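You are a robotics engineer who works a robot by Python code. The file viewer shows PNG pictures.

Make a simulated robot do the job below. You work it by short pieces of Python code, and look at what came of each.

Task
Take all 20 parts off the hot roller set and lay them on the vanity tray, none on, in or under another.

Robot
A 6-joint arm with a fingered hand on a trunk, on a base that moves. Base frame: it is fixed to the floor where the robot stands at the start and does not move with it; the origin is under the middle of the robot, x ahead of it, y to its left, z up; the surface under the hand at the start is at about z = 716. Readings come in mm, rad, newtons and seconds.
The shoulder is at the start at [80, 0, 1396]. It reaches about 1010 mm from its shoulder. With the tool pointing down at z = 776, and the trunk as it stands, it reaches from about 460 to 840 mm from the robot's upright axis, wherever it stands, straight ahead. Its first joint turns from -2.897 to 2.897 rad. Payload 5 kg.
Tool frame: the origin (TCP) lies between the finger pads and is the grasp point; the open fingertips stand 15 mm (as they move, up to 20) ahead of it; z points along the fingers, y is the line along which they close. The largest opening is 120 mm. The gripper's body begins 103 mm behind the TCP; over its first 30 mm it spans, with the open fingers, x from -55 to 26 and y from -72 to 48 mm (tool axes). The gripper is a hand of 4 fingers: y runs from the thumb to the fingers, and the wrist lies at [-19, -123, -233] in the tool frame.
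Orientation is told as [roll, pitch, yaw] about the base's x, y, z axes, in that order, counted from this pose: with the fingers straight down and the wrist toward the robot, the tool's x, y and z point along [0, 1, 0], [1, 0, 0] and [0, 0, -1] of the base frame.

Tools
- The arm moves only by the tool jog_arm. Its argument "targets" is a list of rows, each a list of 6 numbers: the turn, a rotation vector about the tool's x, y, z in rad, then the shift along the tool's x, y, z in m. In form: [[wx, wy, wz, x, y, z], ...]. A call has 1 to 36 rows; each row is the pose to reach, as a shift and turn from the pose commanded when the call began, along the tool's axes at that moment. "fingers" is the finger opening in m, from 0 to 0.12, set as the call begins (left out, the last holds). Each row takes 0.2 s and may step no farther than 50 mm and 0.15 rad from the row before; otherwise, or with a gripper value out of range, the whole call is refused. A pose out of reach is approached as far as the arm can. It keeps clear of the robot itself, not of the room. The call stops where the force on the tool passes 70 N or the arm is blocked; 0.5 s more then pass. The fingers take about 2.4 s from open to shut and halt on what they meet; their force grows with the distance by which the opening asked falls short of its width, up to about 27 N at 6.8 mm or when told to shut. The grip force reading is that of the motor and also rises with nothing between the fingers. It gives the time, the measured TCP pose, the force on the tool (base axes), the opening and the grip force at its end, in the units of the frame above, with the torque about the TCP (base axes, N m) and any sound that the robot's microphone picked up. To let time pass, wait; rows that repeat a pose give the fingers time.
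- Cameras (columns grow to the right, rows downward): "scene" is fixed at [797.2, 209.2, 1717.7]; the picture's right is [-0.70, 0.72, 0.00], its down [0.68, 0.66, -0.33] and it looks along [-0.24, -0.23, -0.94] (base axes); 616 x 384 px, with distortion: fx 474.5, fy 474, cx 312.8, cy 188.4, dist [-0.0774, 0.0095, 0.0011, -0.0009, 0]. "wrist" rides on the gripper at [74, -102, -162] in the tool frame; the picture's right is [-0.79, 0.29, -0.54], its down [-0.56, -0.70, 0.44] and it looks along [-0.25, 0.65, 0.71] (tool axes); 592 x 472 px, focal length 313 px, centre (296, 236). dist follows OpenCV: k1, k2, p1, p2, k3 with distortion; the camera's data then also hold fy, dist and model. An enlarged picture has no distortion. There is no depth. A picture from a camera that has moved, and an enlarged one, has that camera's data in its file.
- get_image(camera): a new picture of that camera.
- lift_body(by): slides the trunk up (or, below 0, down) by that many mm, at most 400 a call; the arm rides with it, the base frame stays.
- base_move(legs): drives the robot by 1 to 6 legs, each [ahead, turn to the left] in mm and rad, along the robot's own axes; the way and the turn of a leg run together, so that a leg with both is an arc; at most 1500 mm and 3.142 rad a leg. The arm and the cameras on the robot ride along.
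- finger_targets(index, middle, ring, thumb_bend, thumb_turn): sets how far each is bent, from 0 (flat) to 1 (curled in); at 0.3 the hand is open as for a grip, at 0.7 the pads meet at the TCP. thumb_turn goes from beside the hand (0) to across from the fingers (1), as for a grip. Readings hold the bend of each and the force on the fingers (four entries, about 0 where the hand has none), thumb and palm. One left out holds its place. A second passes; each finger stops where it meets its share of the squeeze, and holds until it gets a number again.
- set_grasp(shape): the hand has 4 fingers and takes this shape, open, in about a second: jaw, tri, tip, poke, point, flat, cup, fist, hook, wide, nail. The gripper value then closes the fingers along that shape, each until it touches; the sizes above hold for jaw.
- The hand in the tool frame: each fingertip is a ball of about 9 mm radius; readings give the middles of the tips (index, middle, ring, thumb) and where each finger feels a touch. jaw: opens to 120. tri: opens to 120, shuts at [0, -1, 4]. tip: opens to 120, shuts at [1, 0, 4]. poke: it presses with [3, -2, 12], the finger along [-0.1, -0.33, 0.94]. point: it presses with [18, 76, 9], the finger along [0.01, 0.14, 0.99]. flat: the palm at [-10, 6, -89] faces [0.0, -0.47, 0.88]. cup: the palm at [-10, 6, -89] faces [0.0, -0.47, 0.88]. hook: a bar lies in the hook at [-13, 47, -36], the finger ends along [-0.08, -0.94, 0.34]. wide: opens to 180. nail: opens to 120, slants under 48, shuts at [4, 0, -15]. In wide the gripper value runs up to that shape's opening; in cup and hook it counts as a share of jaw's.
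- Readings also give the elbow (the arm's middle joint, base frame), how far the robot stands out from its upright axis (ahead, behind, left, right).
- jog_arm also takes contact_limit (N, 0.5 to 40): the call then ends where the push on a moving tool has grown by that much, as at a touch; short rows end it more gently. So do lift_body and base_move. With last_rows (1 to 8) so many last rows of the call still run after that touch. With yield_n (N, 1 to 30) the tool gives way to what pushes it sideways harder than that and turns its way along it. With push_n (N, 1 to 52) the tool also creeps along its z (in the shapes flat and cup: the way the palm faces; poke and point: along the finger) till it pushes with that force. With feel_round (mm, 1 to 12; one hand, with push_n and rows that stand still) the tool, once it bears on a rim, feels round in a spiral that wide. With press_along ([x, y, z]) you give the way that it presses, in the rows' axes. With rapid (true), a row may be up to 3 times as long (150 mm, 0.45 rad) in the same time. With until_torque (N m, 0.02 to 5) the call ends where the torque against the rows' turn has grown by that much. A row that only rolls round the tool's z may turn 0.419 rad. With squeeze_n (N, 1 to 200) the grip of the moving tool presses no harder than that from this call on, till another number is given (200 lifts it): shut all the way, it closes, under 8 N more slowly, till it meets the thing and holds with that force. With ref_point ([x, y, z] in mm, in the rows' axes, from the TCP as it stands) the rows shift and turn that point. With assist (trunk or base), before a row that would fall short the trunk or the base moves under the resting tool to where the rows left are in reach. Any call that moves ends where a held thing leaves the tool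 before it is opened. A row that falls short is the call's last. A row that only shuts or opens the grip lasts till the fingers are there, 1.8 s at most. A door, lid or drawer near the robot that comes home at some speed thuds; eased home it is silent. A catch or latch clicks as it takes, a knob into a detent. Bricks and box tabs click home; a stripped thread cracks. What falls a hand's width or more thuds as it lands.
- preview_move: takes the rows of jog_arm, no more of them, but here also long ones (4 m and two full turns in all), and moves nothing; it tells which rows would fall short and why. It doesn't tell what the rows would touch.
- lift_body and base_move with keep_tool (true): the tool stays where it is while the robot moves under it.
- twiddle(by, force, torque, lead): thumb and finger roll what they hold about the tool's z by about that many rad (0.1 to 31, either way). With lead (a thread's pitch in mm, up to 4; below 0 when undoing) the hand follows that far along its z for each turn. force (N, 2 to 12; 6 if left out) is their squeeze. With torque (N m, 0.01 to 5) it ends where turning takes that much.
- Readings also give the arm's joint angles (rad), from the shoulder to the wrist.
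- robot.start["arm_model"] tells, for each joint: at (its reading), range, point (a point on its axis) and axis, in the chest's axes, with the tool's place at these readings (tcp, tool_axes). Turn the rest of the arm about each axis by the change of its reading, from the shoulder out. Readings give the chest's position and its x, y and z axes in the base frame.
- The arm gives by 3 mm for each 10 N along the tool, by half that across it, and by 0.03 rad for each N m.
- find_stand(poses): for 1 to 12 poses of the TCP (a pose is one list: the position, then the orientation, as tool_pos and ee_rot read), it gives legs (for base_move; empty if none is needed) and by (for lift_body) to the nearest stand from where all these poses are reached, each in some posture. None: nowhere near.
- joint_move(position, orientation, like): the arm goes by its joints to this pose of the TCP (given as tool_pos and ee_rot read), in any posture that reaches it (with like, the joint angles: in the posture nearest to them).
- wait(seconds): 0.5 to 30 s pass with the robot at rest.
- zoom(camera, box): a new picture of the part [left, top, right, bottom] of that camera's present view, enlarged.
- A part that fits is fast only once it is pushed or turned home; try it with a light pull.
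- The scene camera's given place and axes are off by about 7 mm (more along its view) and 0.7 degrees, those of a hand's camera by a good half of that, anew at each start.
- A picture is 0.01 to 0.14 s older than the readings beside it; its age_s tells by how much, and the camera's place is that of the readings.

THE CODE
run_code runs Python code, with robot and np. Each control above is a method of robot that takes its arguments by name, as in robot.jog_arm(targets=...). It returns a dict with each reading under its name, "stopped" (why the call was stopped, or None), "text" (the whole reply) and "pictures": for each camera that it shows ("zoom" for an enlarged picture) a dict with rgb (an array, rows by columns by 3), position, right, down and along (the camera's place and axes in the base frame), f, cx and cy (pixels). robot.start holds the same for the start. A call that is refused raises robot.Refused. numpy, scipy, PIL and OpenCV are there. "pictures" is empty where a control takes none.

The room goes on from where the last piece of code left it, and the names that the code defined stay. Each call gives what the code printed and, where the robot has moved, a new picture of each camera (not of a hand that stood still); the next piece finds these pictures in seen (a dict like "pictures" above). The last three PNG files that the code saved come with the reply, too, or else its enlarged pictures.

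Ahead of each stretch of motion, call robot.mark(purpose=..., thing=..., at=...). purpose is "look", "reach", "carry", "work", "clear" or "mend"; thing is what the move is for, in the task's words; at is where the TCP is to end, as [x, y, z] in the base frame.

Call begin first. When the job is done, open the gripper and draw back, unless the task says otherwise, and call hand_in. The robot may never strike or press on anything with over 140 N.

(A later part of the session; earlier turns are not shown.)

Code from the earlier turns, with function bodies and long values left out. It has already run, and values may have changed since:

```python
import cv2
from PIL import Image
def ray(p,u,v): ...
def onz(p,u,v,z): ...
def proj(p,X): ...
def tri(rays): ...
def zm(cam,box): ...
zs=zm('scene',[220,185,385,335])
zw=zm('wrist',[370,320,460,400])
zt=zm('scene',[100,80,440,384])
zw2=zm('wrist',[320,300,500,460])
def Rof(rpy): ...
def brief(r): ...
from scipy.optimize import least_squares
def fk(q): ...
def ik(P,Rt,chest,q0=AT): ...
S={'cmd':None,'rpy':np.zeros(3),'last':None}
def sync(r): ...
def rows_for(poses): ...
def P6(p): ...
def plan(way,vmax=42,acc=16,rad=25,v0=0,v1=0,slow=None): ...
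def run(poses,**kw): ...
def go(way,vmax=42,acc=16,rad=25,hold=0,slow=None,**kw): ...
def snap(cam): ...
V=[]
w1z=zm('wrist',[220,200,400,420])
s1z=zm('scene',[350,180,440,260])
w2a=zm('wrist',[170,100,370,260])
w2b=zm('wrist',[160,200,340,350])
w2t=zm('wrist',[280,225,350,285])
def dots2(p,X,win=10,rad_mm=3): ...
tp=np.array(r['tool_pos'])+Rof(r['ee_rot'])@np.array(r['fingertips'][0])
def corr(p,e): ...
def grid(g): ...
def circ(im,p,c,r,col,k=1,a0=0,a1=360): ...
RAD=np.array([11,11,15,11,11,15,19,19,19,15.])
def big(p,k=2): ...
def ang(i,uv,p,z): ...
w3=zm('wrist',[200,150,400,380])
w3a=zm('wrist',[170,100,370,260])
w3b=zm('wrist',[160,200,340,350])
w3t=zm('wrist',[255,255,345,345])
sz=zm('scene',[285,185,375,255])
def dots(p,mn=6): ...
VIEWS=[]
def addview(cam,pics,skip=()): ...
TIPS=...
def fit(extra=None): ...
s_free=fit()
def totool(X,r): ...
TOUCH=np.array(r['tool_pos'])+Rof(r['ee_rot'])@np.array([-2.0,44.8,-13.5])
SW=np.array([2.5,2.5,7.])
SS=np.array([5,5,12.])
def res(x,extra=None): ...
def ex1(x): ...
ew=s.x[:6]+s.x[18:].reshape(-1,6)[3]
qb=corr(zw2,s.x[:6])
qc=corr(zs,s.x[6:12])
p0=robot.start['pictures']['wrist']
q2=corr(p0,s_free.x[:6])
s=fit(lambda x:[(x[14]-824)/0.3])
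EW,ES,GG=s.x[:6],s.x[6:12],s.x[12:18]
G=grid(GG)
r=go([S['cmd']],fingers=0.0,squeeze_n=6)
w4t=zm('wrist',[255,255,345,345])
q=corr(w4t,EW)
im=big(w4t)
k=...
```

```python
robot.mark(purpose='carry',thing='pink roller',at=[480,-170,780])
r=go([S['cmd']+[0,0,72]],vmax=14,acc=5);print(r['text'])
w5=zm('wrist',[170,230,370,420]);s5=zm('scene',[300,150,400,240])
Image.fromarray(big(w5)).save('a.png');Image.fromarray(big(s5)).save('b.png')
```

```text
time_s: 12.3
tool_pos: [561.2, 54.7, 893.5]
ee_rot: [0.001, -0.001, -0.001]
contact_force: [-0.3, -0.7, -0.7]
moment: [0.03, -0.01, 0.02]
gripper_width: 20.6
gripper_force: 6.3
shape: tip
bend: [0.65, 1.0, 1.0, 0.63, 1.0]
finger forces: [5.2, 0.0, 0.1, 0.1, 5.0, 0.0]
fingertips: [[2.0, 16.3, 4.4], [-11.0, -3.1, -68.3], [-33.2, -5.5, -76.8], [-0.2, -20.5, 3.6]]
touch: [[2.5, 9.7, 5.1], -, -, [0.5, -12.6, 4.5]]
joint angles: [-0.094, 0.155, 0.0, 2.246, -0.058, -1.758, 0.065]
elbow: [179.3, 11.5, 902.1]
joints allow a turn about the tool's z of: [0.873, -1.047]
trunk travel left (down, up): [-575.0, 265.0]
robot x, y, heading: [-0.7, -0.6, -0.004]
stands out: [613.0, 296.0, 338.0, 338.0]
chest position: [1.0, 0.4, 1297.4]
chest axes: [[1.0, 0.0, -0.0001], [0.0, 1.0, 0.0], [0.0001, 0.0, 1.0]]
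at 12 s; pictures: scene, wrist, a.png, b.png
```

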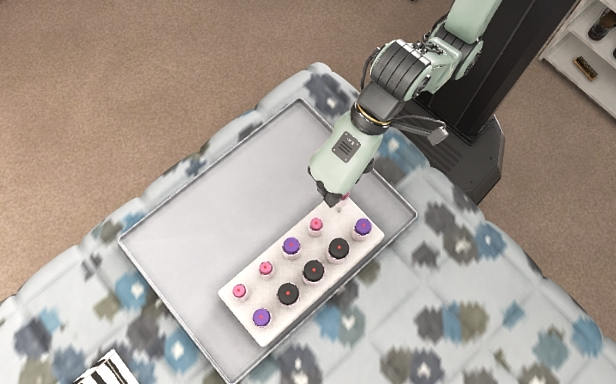

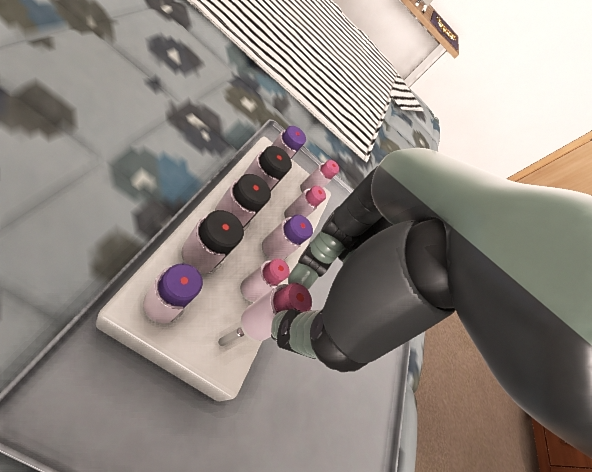

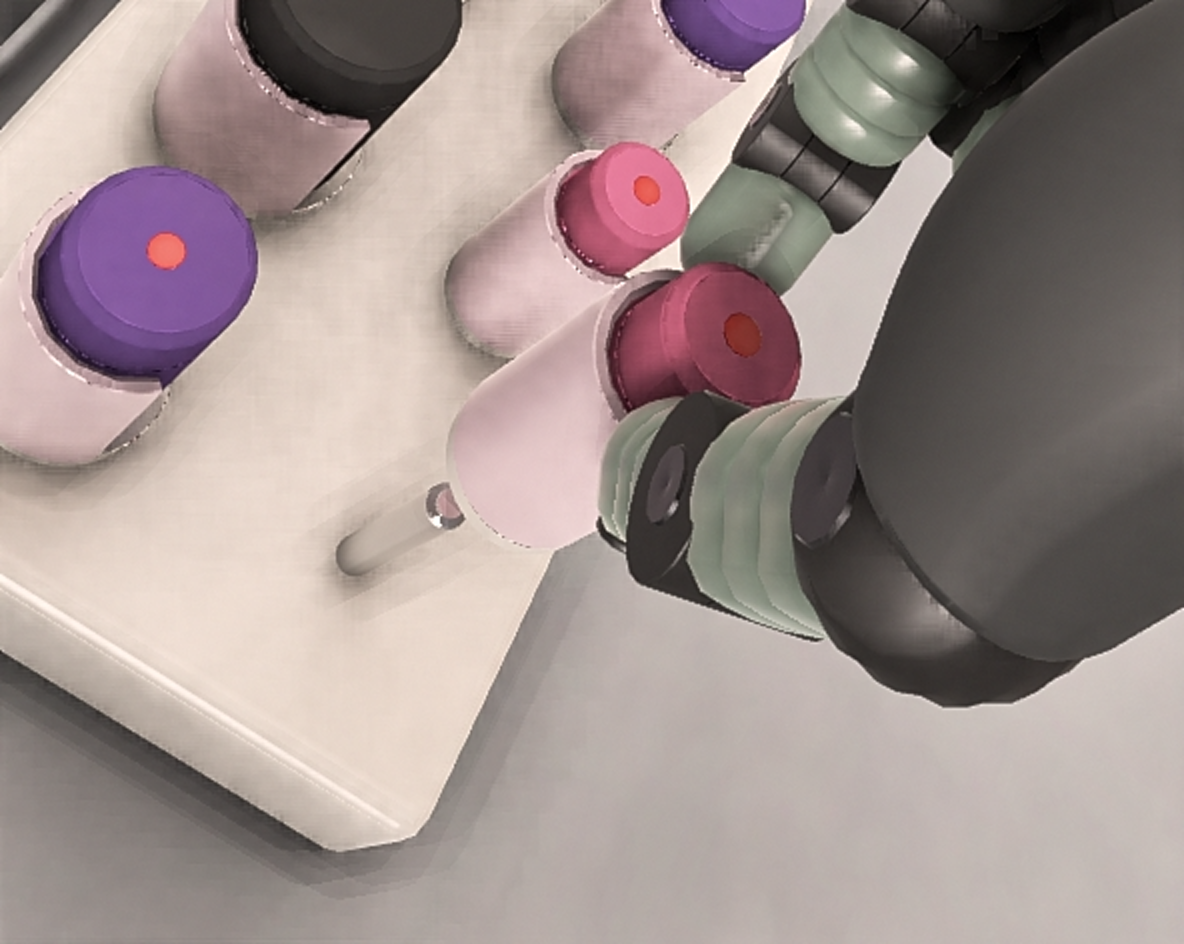

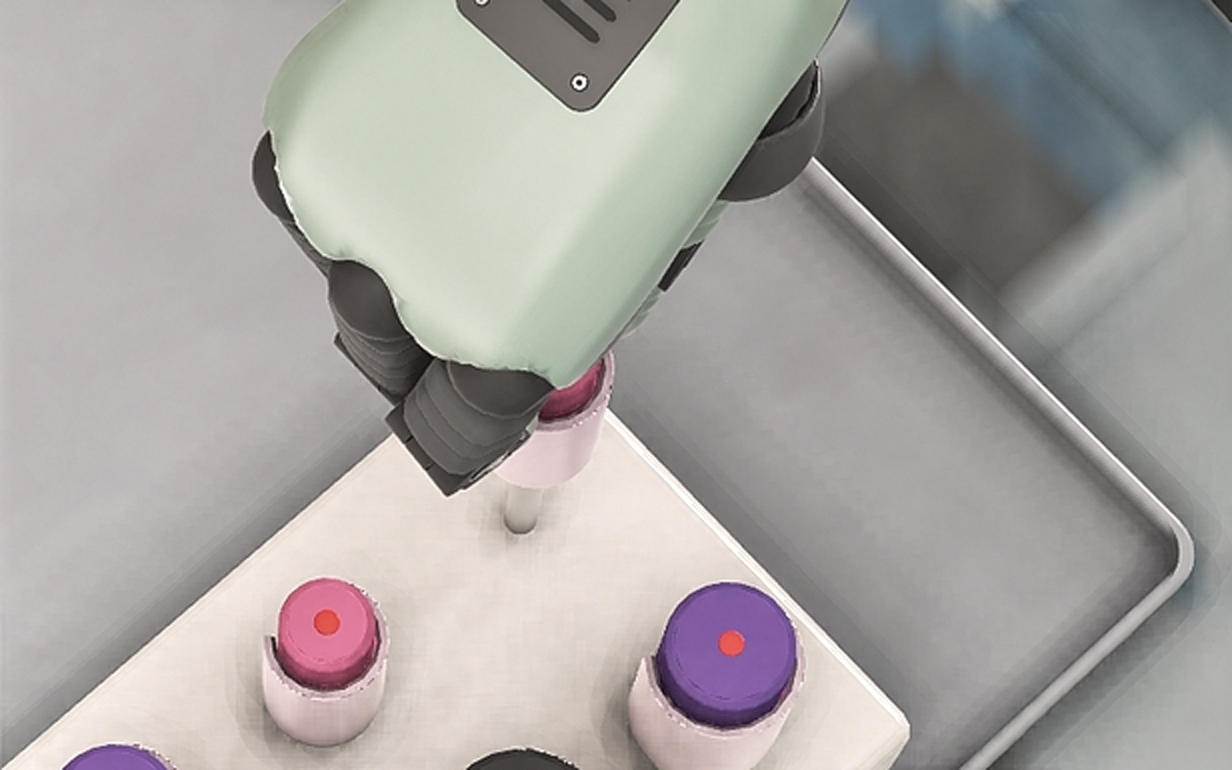

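```python
a=zm('wrist',[140,270,210,330]);b=zm('wrist',[180,225,250,285]);c=zm('wrist',[225,280,305,350])
Image.fromarray(big(a)).save('a.png');Image.fromarray(big(b)).save('b.png');Image.fromarray(big(c)).save('c.png')
```

```text
at 12 s; pictures: a.png, b.png, c.png
```

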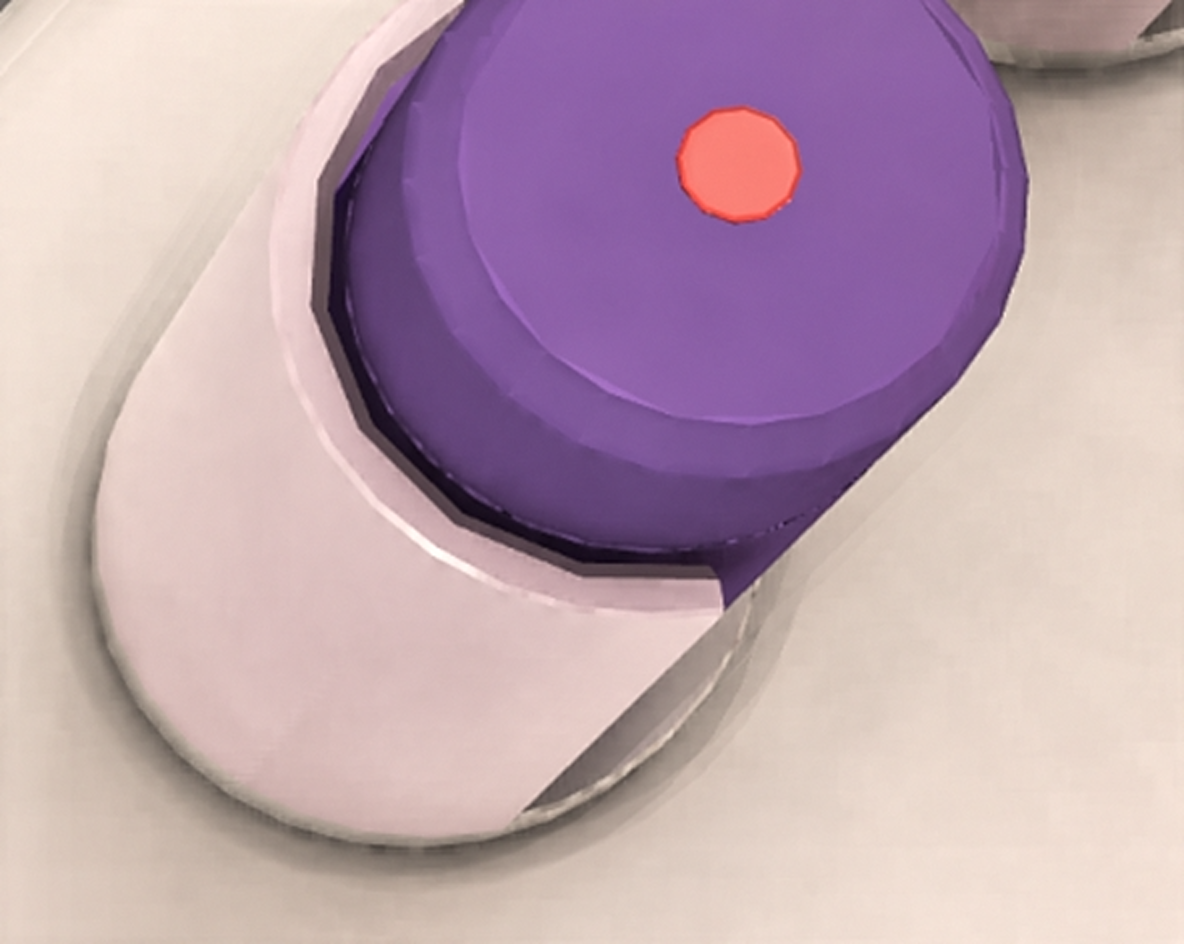

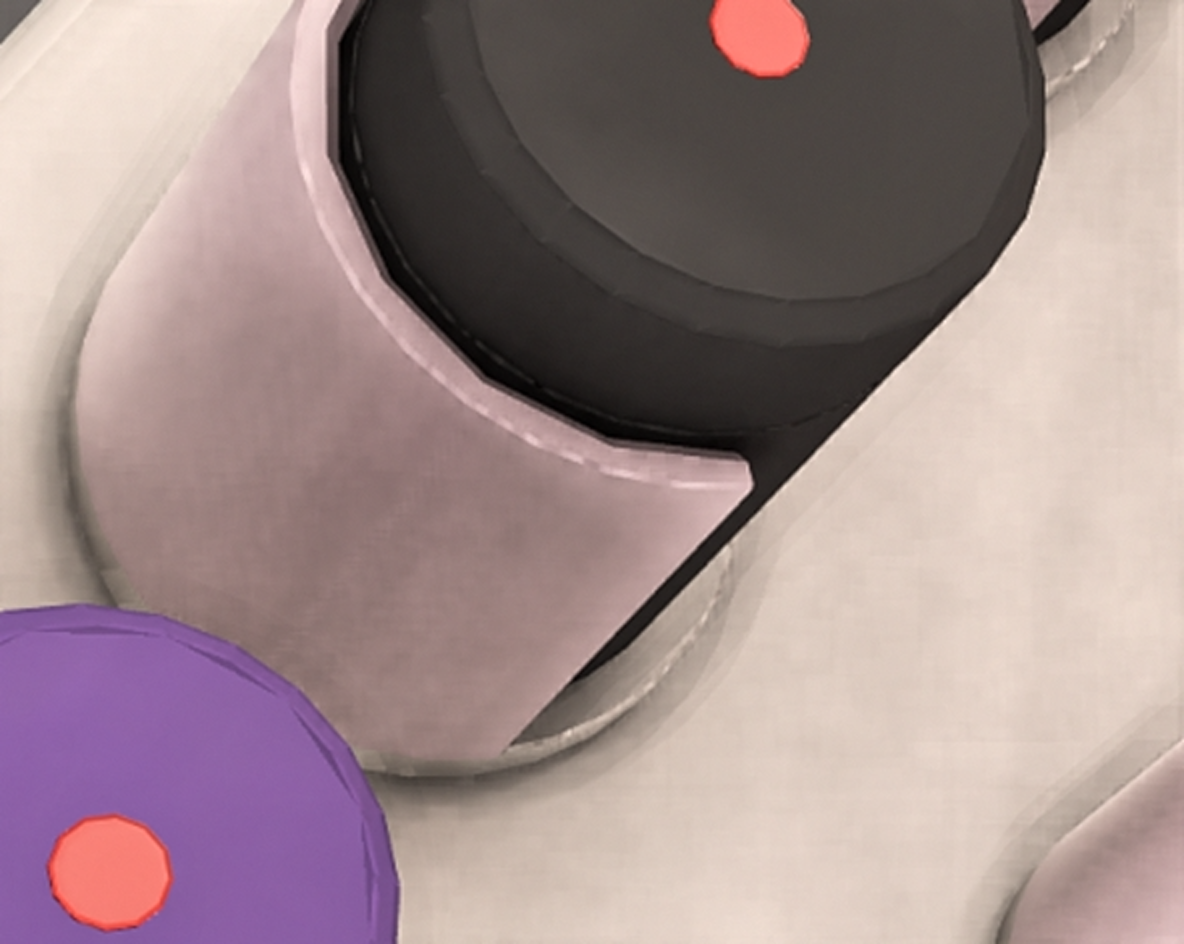

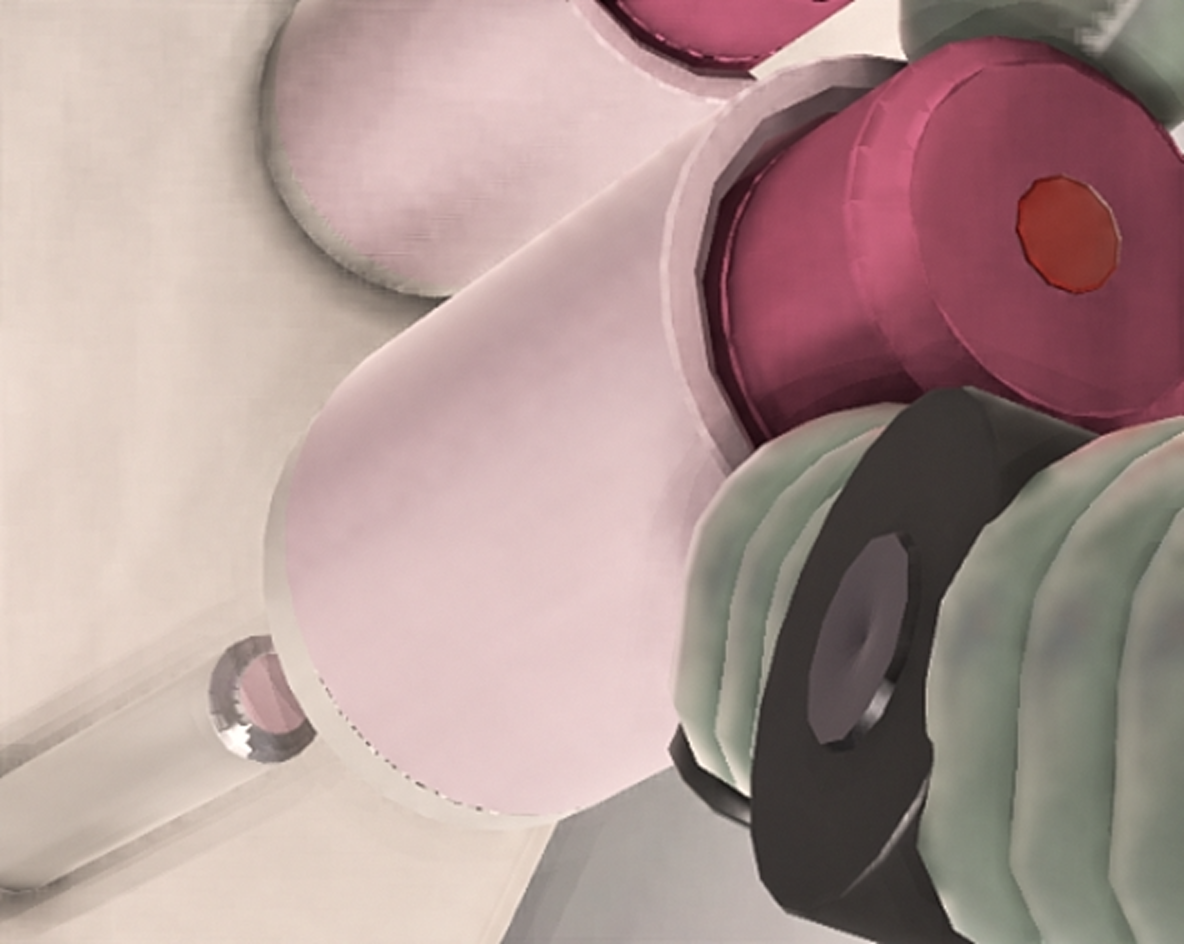

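```python
r5=r
def ray_tool(p,uv,r):
    o,d=ray(p,*uv);R=Rof(r['ee_rot']);return R.T@(o-np.array(r['tool_pos'])),R.T@d
r3={'tool_pos':[563.5,52.0,817.7],'ee_rot':[0,0,0]}
for nm,p,rr,L in [('s5',s5,r5,[('idx',(387,418)),('idx',(447,497)),('mid',(335,340)),('mid',(392,403))]),
   ('sz',sz,r3,[('idx',(472,337)),('idx',(550,428)),('mid',(413,252)),('mid',(480,322)),('ring',(355,98)),('ring',(428,188))]),
   ('s1z',s1z,V[1]['r'],[('idx',(540,560)),('idx',(612,638)),('mid',(511,440)),('mid',(582,522)),('ring',(449,300)),('ring',(520,384))])]:
    for n,uv in L:
        o,d=ray_tool(corr(p,ES),np.array(uv)/2,rr)
        print(nm,n,[(o+d*(z-o[2])/d[2]).round(0)[:2].tolist() for z in (-20,-35,-50)])
w5h=zm('wrist',[290,190,390,290]);Image.fromarray(big(w5h)).save('a.png')
# post top / foot
q=corr(w5,EW);qs=corr(s5,ES)
print('post foot',tri([ray(q,355/2,555/2),ray(qs,521/2,518/2)]))
o,d=ray(q,447/2,506/2);t=((G[0]-o)[:2]@d[:2])/(d[:2]@d[:2]);print('post top',o+t*d)
```

```text
s5 idx [[-11.0, 41.0], [-8.0, 44.0], [-5.0, 48.0]]
s5 idx [[10.0, 44.0], [12.0, 48.0], [15.0, 52.0]]
s5 mid [[-31.0, 36.0], [-27.0, 40.0], [-24.0, 43.0]]
s5 mid [[-13.0, 38.0], [-9.0, 41.0], [-6.0, 45.0]]
sz idx [[-10.0, 52.0], [-7.0, 55.0], [-4.0, 58.0]]
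sz idx [[11.0, 54.0], [14.0, 58.0], [16.0, 61.0]]
sz mid [[-28.0, 48.0], [-25.0, 51.0], [-21.0, 55.0]]
sz mid [[-11.0, 49.0], [-8.0, 52.0], [-5.0, 56.0]]
sz ring [[-55.0, 35.0], [-51.0, 38.0], [-48.0, 42.0]]
sz ring [[-34.0, 38.0], [-31.0, 41.0], [-27.0, 45.0]]
s1z idx [[-8.0, 57.0], [-7.0, 62.0], [-7.0, 66.0]]
s1z idx [[10.0, 59.0], [11.0, 63.0], [11.0, 67.0]]
s1z mid [[-26.0, 44.0], [-25.0, 49.0], [-24.0, 53.0]]
s1z mid [[-7.0, 47.0], [-6.0, 51.0], [-6.0, 56.0]]
s1z ring [[-51.0, 32.0], [-50.0, 37.0], [-48.0, 42.0]]
s1z ring [[-32.0, 35.0], [-31.0, 40.0], [-29.0, 45.0]]
post foot (array([559.754,  52.876, 762.11 ]), [np.float64(0.3074672923427081), np.float64(0.30746729234274855)])
post top [559.231  52.684 805.377]
at 12 s; pictures: a.png
```

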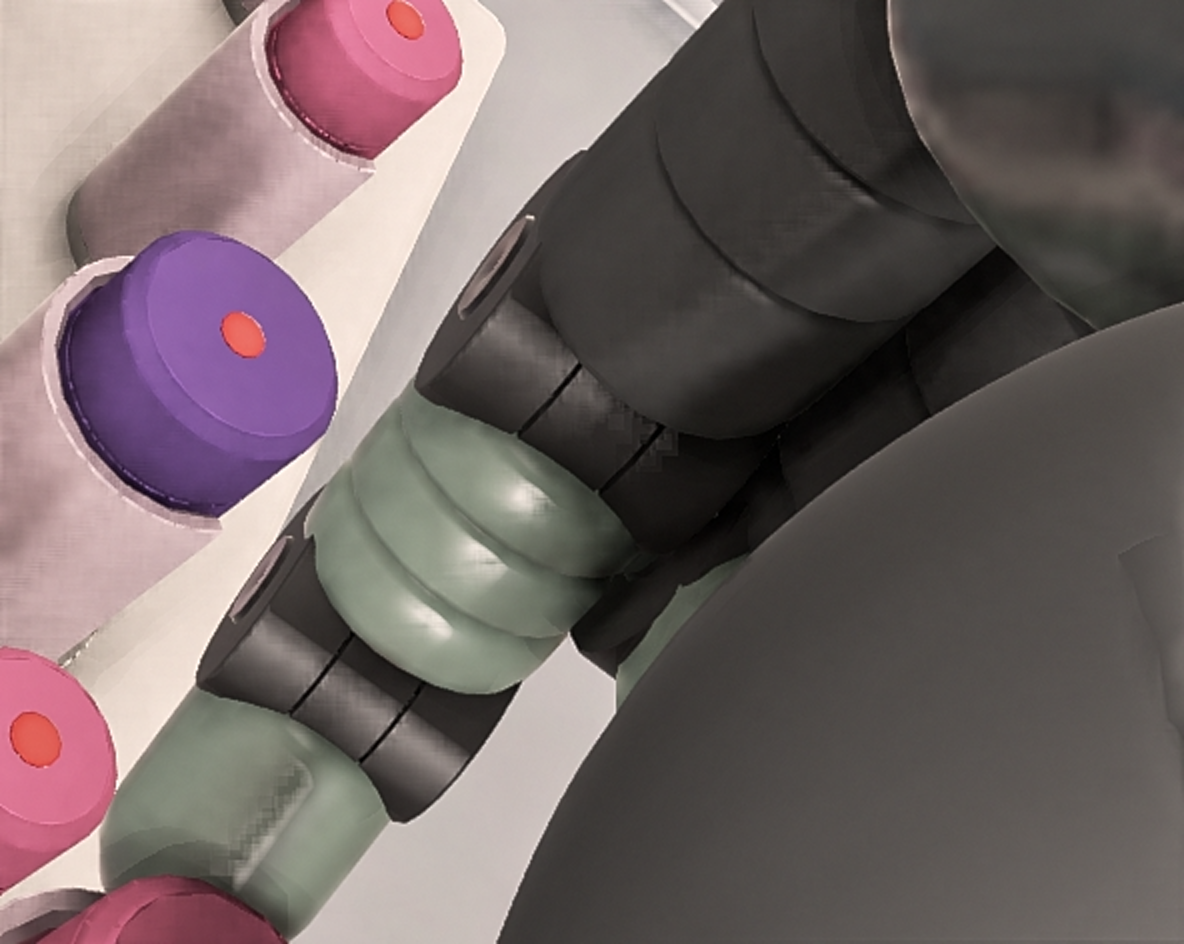

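```python
q=corr(w5,EW)
top=onz(q,416/2,833/2,759);o,d=ray(q,340/2,850/2);t=((top-o)[:2]@d[:2])/(d[:2]@d[:2]);print('corner',top,'bottom',o+t*d)
qs=corr(zt,ES)
TC=np.array([onz(qs,*uv,728) for uv in [(348,22),(494,172),(260,386),(118,202)]]);print(TC)
U=np.array([np.cos(GG[3]),np.sin(GG[3]),0]);Vv=np.array([-U[1],U[0],0]);O=TC[0]*[1,1,0]
def uv_(X): return np.array([(X-O)@U,(X-O)@Vv])
print([uv_(x) for x in TC],uv_(top),uv_(G[0]),uv_(G[4]))
PR=[O+U*(92+80*(i%5))+Vv*(196 if i<5 else 98) for i in range(10)]
PC=[O+U*(52+80*(i%5))+Vv*(149 if i<5 else 47) for i in range(10)]
print(np.array(PR)[:,:2],np.array(PC)[:,:2])
im=big(zt)
for i in range(10):
    circ(im,qs,PR[i]+[0,0,720],RAD[i]+3,(255,0,0),2);circ(im,qs,PC[i]+[0,0,720],RAD[i]+3,(0,0,255),2)
Image.fromarray(im).save('a.png')
for P in [PR[0]+[0,0,880],PC[0]+[0,0,830],PC[5]+[0,0,830],PR[4]+[0,0,760],PR[9]+[0,0,760],PC[9]+[0,0,760]]:
    qq,e=ik(P,Rof([0,0,-0.07]),np.array([0.8,0,1297.4]));print(P,qq,round(e,1))
```

```text
corner [522.525  18.788 759.   ] bottom [522.132  18.55  720.88 ]
[[ 407.853 -208.634  728.   ]
 [ 442.347  180.172  728.   ]
 [ 956.138  140.926  728.   ]
 [ 928.307 -245.501  728.   ]]
[array([0., 0.]), array([  6.48 , 390.279]), array([521.764, 388.035]), array([521.758,   0.607])] [ 98.042 235.07 ] [132.439 271.867] [389.359 271.867]
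[[ 513.692  -19.747]
 [ 593.485  -25.493]
 [ 673.279  -31.239]
 [ 753.072  -36.984]
 [ 832.866  -42.73 ]
 [ 506.654 -117.494]
 [ 586.447 -123.24 ]
 [ 666.24  -128.986]
 [ 746.034 -134.731]
 [ 825.827 -140.477]] [[ 470.42   -63.753]
 [ 550.213  -69.499]
 [ 630.007  -75.245]
 [ 709.8    -80.99 ]
 [ 789.593  -86.736]
 [ 463.094 -165.49 ]
 [ 542.887 -171.235]
 [ 622.681 -176.981]
 [ 702.474 -182.727]
 [ 782.268 -188.472]]
[513.692 -19.747 880.   ] [ 0.098  0.027  0.     2.361  0.017 -1.743 -0.019] 0.0
[470.42  -63.753 830.   ] [ 0.273 -0.14   0.     2.358  0.121 -1.582 -0.162] 0.0
[ 463.094 -165.49   830.   ] [ 0.598 -0.05   0.     2.268  0.309 -1.638 -0.415] 0.0
[832.866 -42.73  760.   ] [ 0.085  0.689  0.     0.952  0.01  -0.995 -0.018] 0.0
[ 825.827 -140.477  760.   ] [ 0.239  0.722  0.     0.891  0.122 -0.977 -0.204] 0.0
[ 782.268 -188.472  760.   ] [ 0.332  0.623  0.     1.072  0.178 -1.072 -0.297] 0.0
at 12 s; pictures: a.png
```

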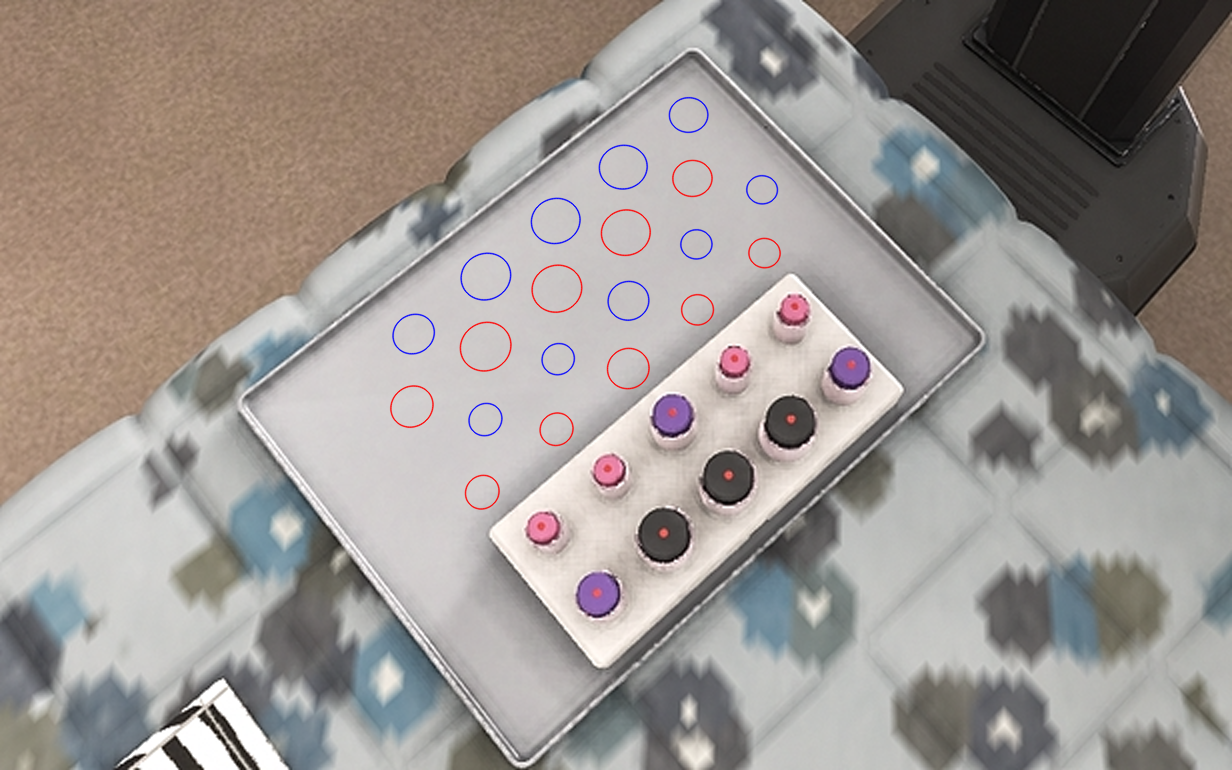

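```python
T=PR[0]+[2,0,0]
robot.mark(purpose='carry',thing='pink roller',at=list(map(float,T+[0,0,779])))
r=go([np.r_[T[:2],880,0],np.r_[T[:2],787,0]],vmax=36,acc=10,rad=45);brief(r);print(r['fingertips'])
ps=[np.r_[T[:2],787-1.5*k,0,0,0] for k in range(1,12)]
r=run(ps,contact_limit=2.0);print(r['text'])
w6=zm('wrist',[220,255,345,365]);Image.fromarray(big(w6)).save('a.png')
```

```text
t 14.3 stop None pos [516.6, -19.5, 785.9] rot [0.001, 0.0, -0.001] F [-0.3, 0.1, -0.7] w 20.6 g 7.1 ff [5.2, 0.0, 0.0, 0.0, 5.0, 0.0]
[[2.0, 16.3, 4.4], [-11.0, -3.1, -68.3], [-33.2, -5.5, -76.8], [-0.2, -20.5, 3.6]]
time_s: 16.1
tool_pos: [516.1, -18.5, 779.5]
ee_rot: [0.001, 0.0, -0.001]
contact_force: [-0.1, 0.5, 0.6]
moment: [-0.01, 0.0, 0.0]
gripper_width: 20.6
gripper_force: 5.7
shape: tip
bend: [0.65, 1.0, 1.0, 0.63, 1.0]
finger forces: [5.5, 0.1, 0.1, 0.0, 5.4, 0.0]
fingertips: [[2.0, 16.3, 4.4], [-11.0, -3.1, -68.3], [-33.2, -5.5, -76.8], [-0.2, -20.5, 3.6]]
touch: [[2.0, 9.8, 4.8], -, -, [0.2, -12.6, 4.3]]
joint angles: [0.122, -0.103, 0.0, 2.159, 0.073, -1.414, -0.108]
elbow: [77.4, 2.2, 886.5]
joints allow a turn about the tool's z of: [1.396, -1.396]
trunk travel left (down, up): [-577.0, 263.0]
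robot x, y, heading: [-0.7, -0.6, -0.004]
stands out: [568.0, 296.0, 338.0, 338.0]
chest position: [0.8, 0.4, 1297.4]
chest axes: [[1.0, 0.0, 0.0001], [0.0, 1.0, 0.0], [-0.0001, 0.0, 1.0]]
stopped in row 6: the force on the tool changed by as much as was asked; the commanded pose now lies on the row's line, as far along as the tool got
at 16 s; pictures: scene, wrist, a.png
```

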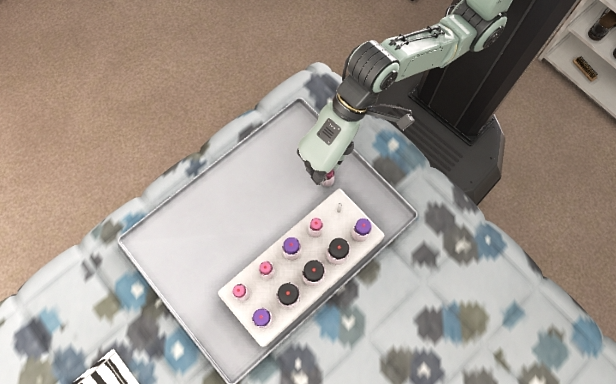

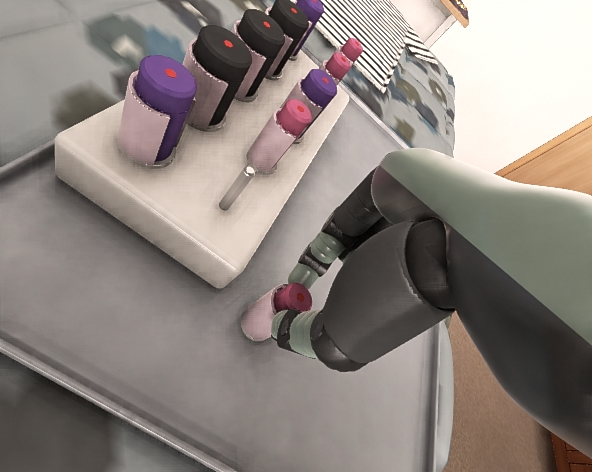

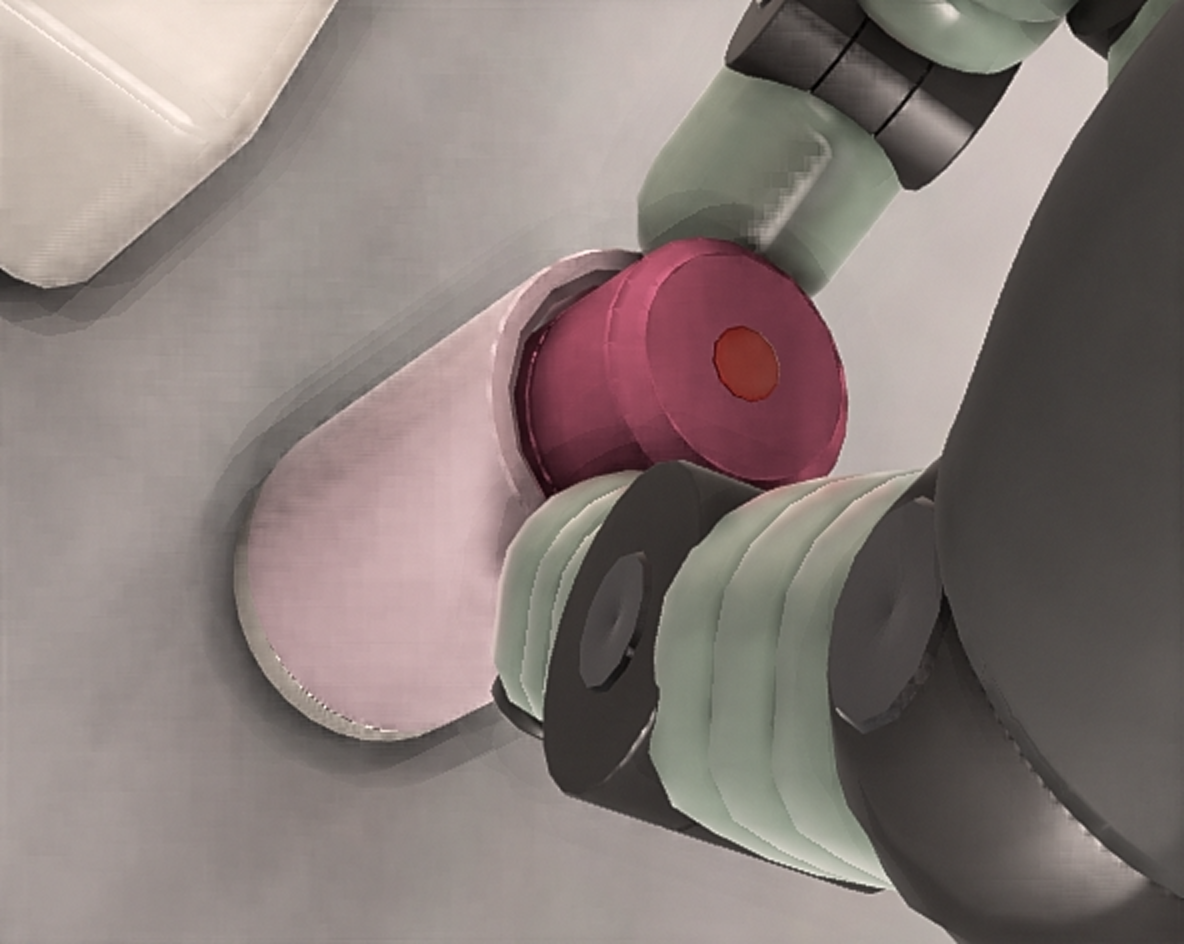

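```python
S['cmd']=np.r_[T[:2],780.0];S['rpy']=np.zeros(3)
robot.mark(purpose='reach',thing='clip of the pink roller',at=[float(T[0]-1),float(T[1]+0.5),764.5])
ps=[P6(S['cmd'])]*2+plan([[T[0]-1,T[1]+0.5,764.5,0]],vmax=10,acc=5)
r=run(ps,fingers=0.040);brief(r);print(r['fingertips'])
w7=zm('wrist',[220,255,345,365]);Image.fromarray(big(w7)).save('a.png')
r=go([S['cmd']],fingers=0.0,squeeze_n=5);print(r['text'])
w8=zm('wrist',[220,255,345,365]);Image.fromarray(big(w8)).save('b.png')
```

```text
t 18.6 stop None pos [514.9, -19.4, 763.4] rot [0.001, 0.0, -0.001] F [0.4, -0.1, 0.0] w 41.9 g 0.1 ff [0.0, 0.1, 0.1, 0.0, 0.1, 0.0]
[[0.1, 29.3, 3.5], [-11.3, -4.2, -55.0], [-33.2, -8.0, -65.0], [0.1, -30.7, 2.5]]
time_s: 20.3
tool_pos: [515.0, -19.0, 763.8]
ee_rot: [0.001, 0.0, -0.001]
contact_force: [0.6, 0.1, 1.0]
mean force: [0.06, 0.05, 0.26]
moment: [-0.04, -0.02, -0.01]
gripper_width: 23.9
gripper_force: 5.6
shape: tip
bend: [0.61, 0.97, 0.98, 0.62, 1.0]
finger forces: [4.4, 0.0, 0.0, 0.1, 4.4, 0.0]
fingertips: [[0.8, 23.1, 5.8], [-10.1, -4.5, -63.4], [-33.4, -8.3, -72.1], [-0.2, -21.7, 3.6]]
touch: [[1.3, 15.0, 4.4], -, -, [0.8, -14.1, 3.7]]
joint angles: [0.122, -0.12, 0.0, 2.128, 0.075, -1.365, -0.113]
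elbow: [69.7, 3.6, 890.0]
joints allow a turn about the tool's z of: [1.396, -1.396]
trunk travel left (down, up): [-577.0, 263.0]
robot x, y, heading: [-0.7, -0.6, -0.004]
stands out: [568.0, 296.0, 338.0, 338.0]
chest position: [0.8, 0.4, 1297.4]
chest axes: [[1.0, 0.0, 0.0001], [0.0, 1.0, 0.0], [-0.0001, 0.0, 1.0]]
at 20 s; pictures: scene, wrist, a.png, b.png
```

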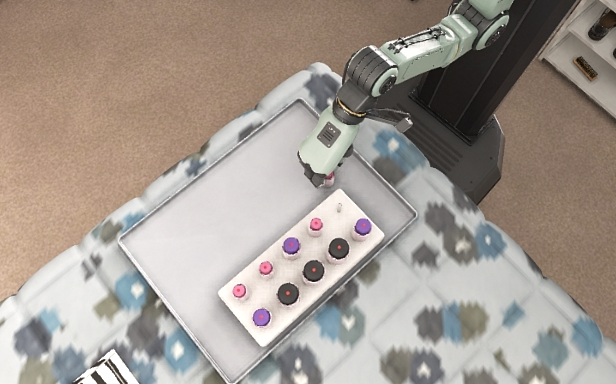

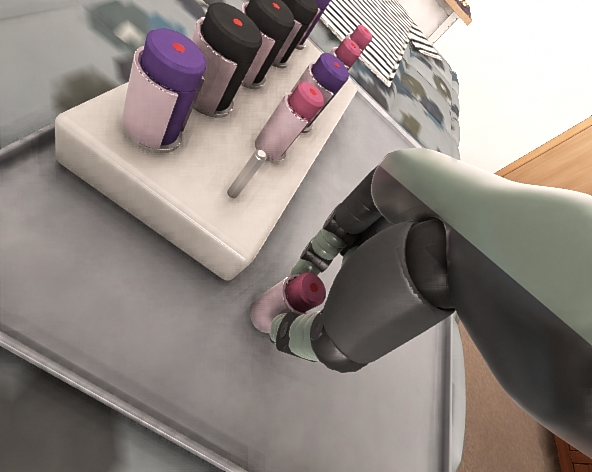

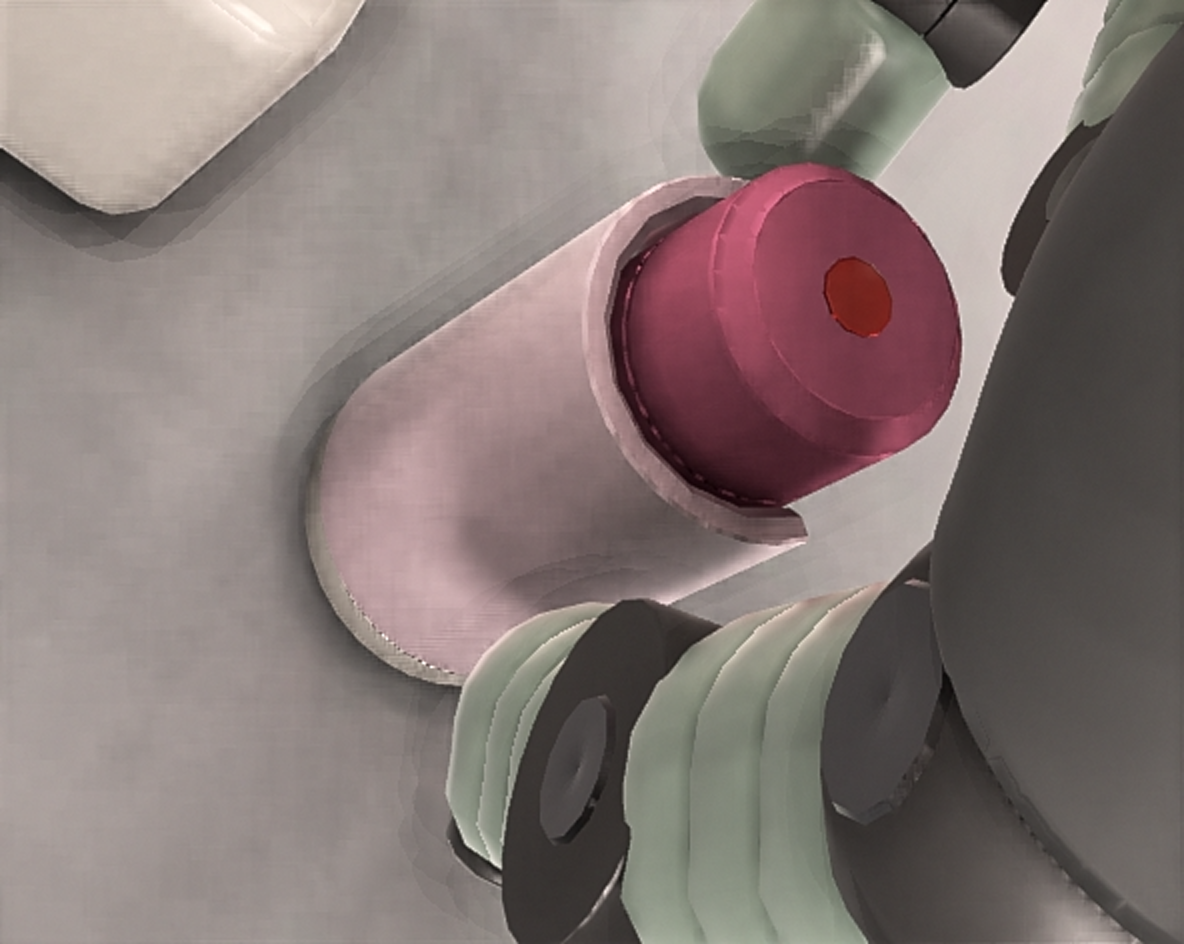

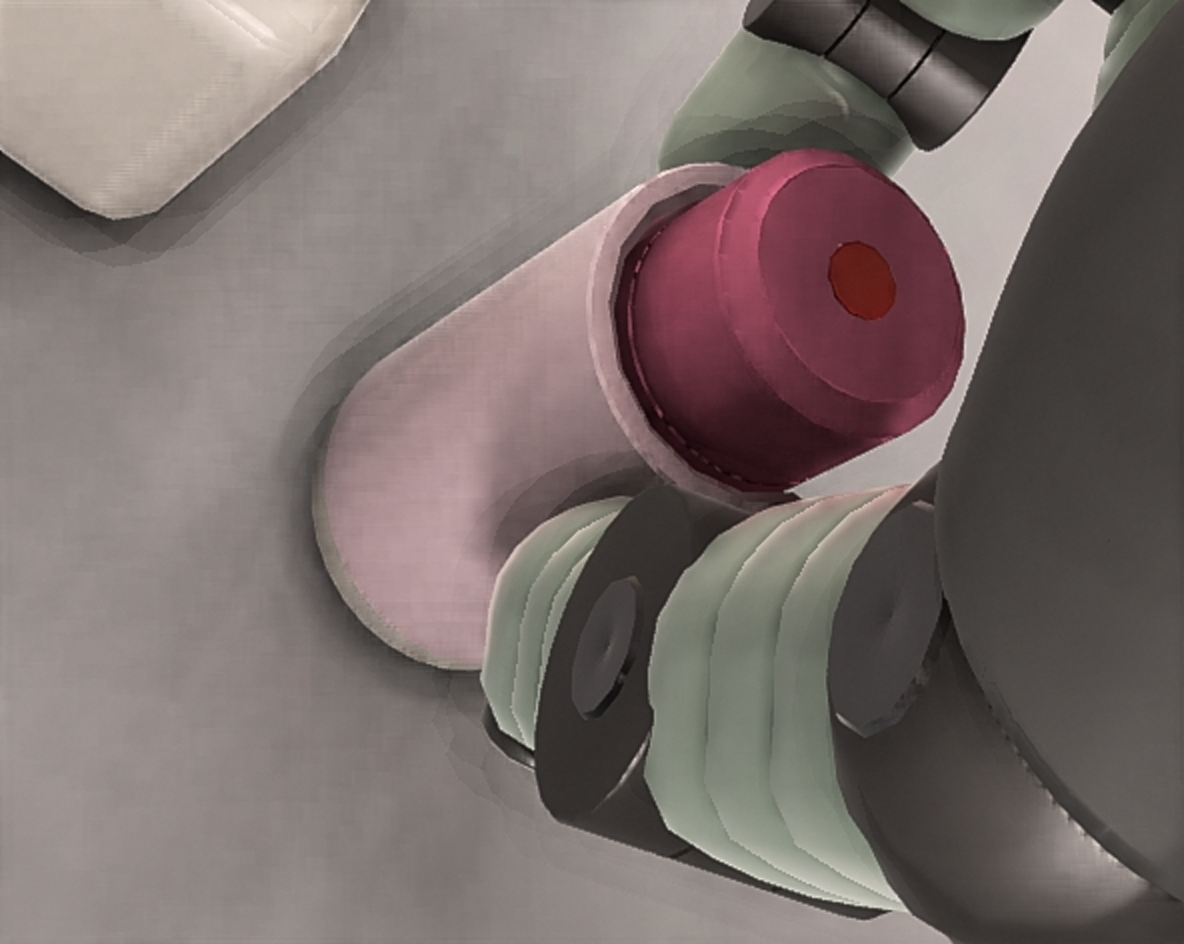

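```python
robot.mark(purpose='carry',thing='clip of the pink roller',at=list(map(float,PC[0]+[0,0,762])))
r=go([S['cmd']+[0,0,22]],vmax=8,acc=4);brief(r)
w9=zm('wrist',[220,255,345,365]);Image.fromarray(big(w9)).save('a.png')
```

```text
t 21.8 stop None pos [514.4, -17.8, 786.5] rot [0.001, 0.0, -0.001] F [-0.3, -0.5, -0.8] w 23.8 g 4.7 ff [4.3, 0.1, 0.0, 0.0, 4.3, 0.1]
at 22 s; pictures: scene, wrist, a.png
```

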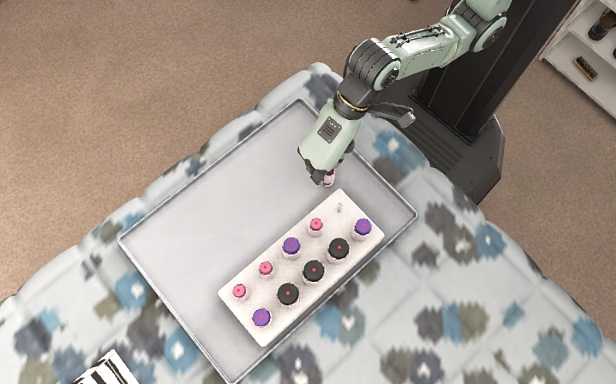

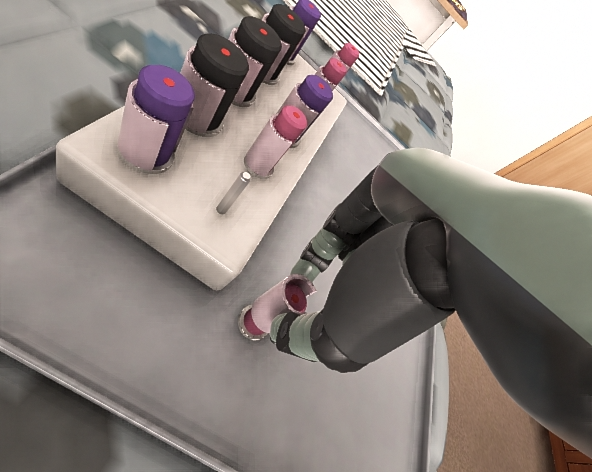

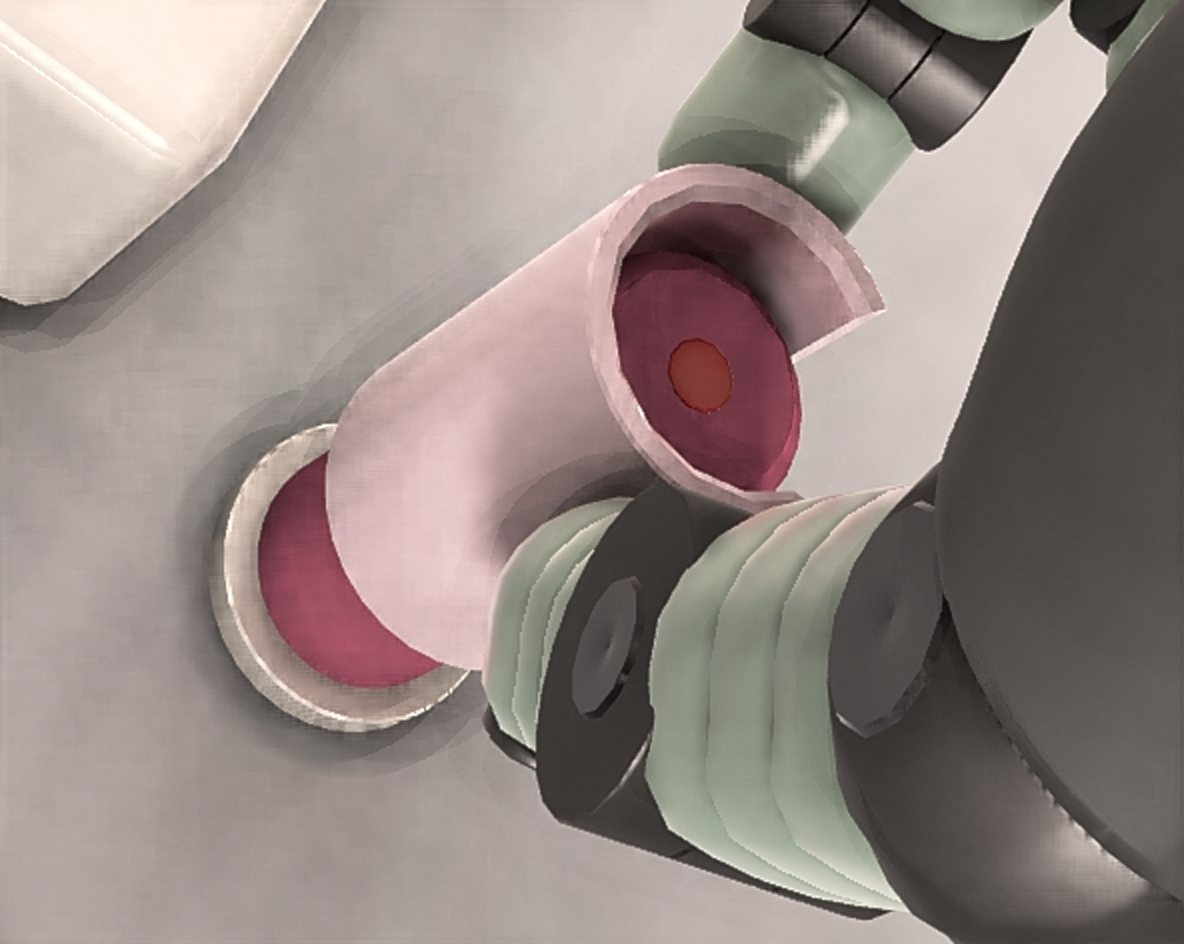

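```python
def slowvert(c,zmax,v):
    return lambda q,a,L: v if (np.hypot(q[0]-c[0],q[1]-c[1])<3 and q[2]<zmax) else 99
def touchdown(zend,step=1.5,lim=2.0):
    c=S['cmd'].copy();rp=S['rpy'].copy();n=int(np.ceil((c[2]-zend)/step))
    r=run([np.r_[c[:2],c[2]-step*k,rp] for k in range(1,n+1)],contact_limit=lim)
    if r['stopped']: S['cmd']=np.r_[c[:2],r['tool_pos'][2]+0.6];S['rpy']=rp
    return r
c=S['cmd'].copy();T=PC[0]
r=go([np.r_[c[:2],764.5+76,0],np.r_[T[:2],764.5+76,0],np.r_[T[:2],766,0]],vmax=30,acc=10,rad=[11,25],slow=slowvert(c,830,12));brief(r)
r=touchdown(755);brief(r);print(r['fingertips'])
w10=zm('wrist',[200,150,380,380]);Image.fromarray(big(w10)).save('a.png')
```

```text
t 24.4 stop None pos [469.9, -62.7, 766.0] rot [0.001, 0.0, -0.001] F [0.0, -0.5, 0.4] w 25.0 g 5.8 ff [4.5, 0.0, 0.0, 0.0, 4.5, 0.0]
t 26.0 stop stopped in row 6: the force on the tool changed by as much as was asked; the commanded pose now lies on the row's line, as far along as the tool got pos [470.7, -63.0, 760.5] rot [0.001, 0.0, -0.001] F [0.0, -1.3, 1.0] w 24.4 g 5.1 ff [4.5, 0.0, 0.1, 0.0, 4.6, 0.0]
[[0.9, 21.2, 5.2], [-11.3, -3.6, -67.1], [-33.0, -6.9, -75.8], [0.9, -21.4, 3.1]]
at 26 s; pictures: scene, wrist, a.png
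```

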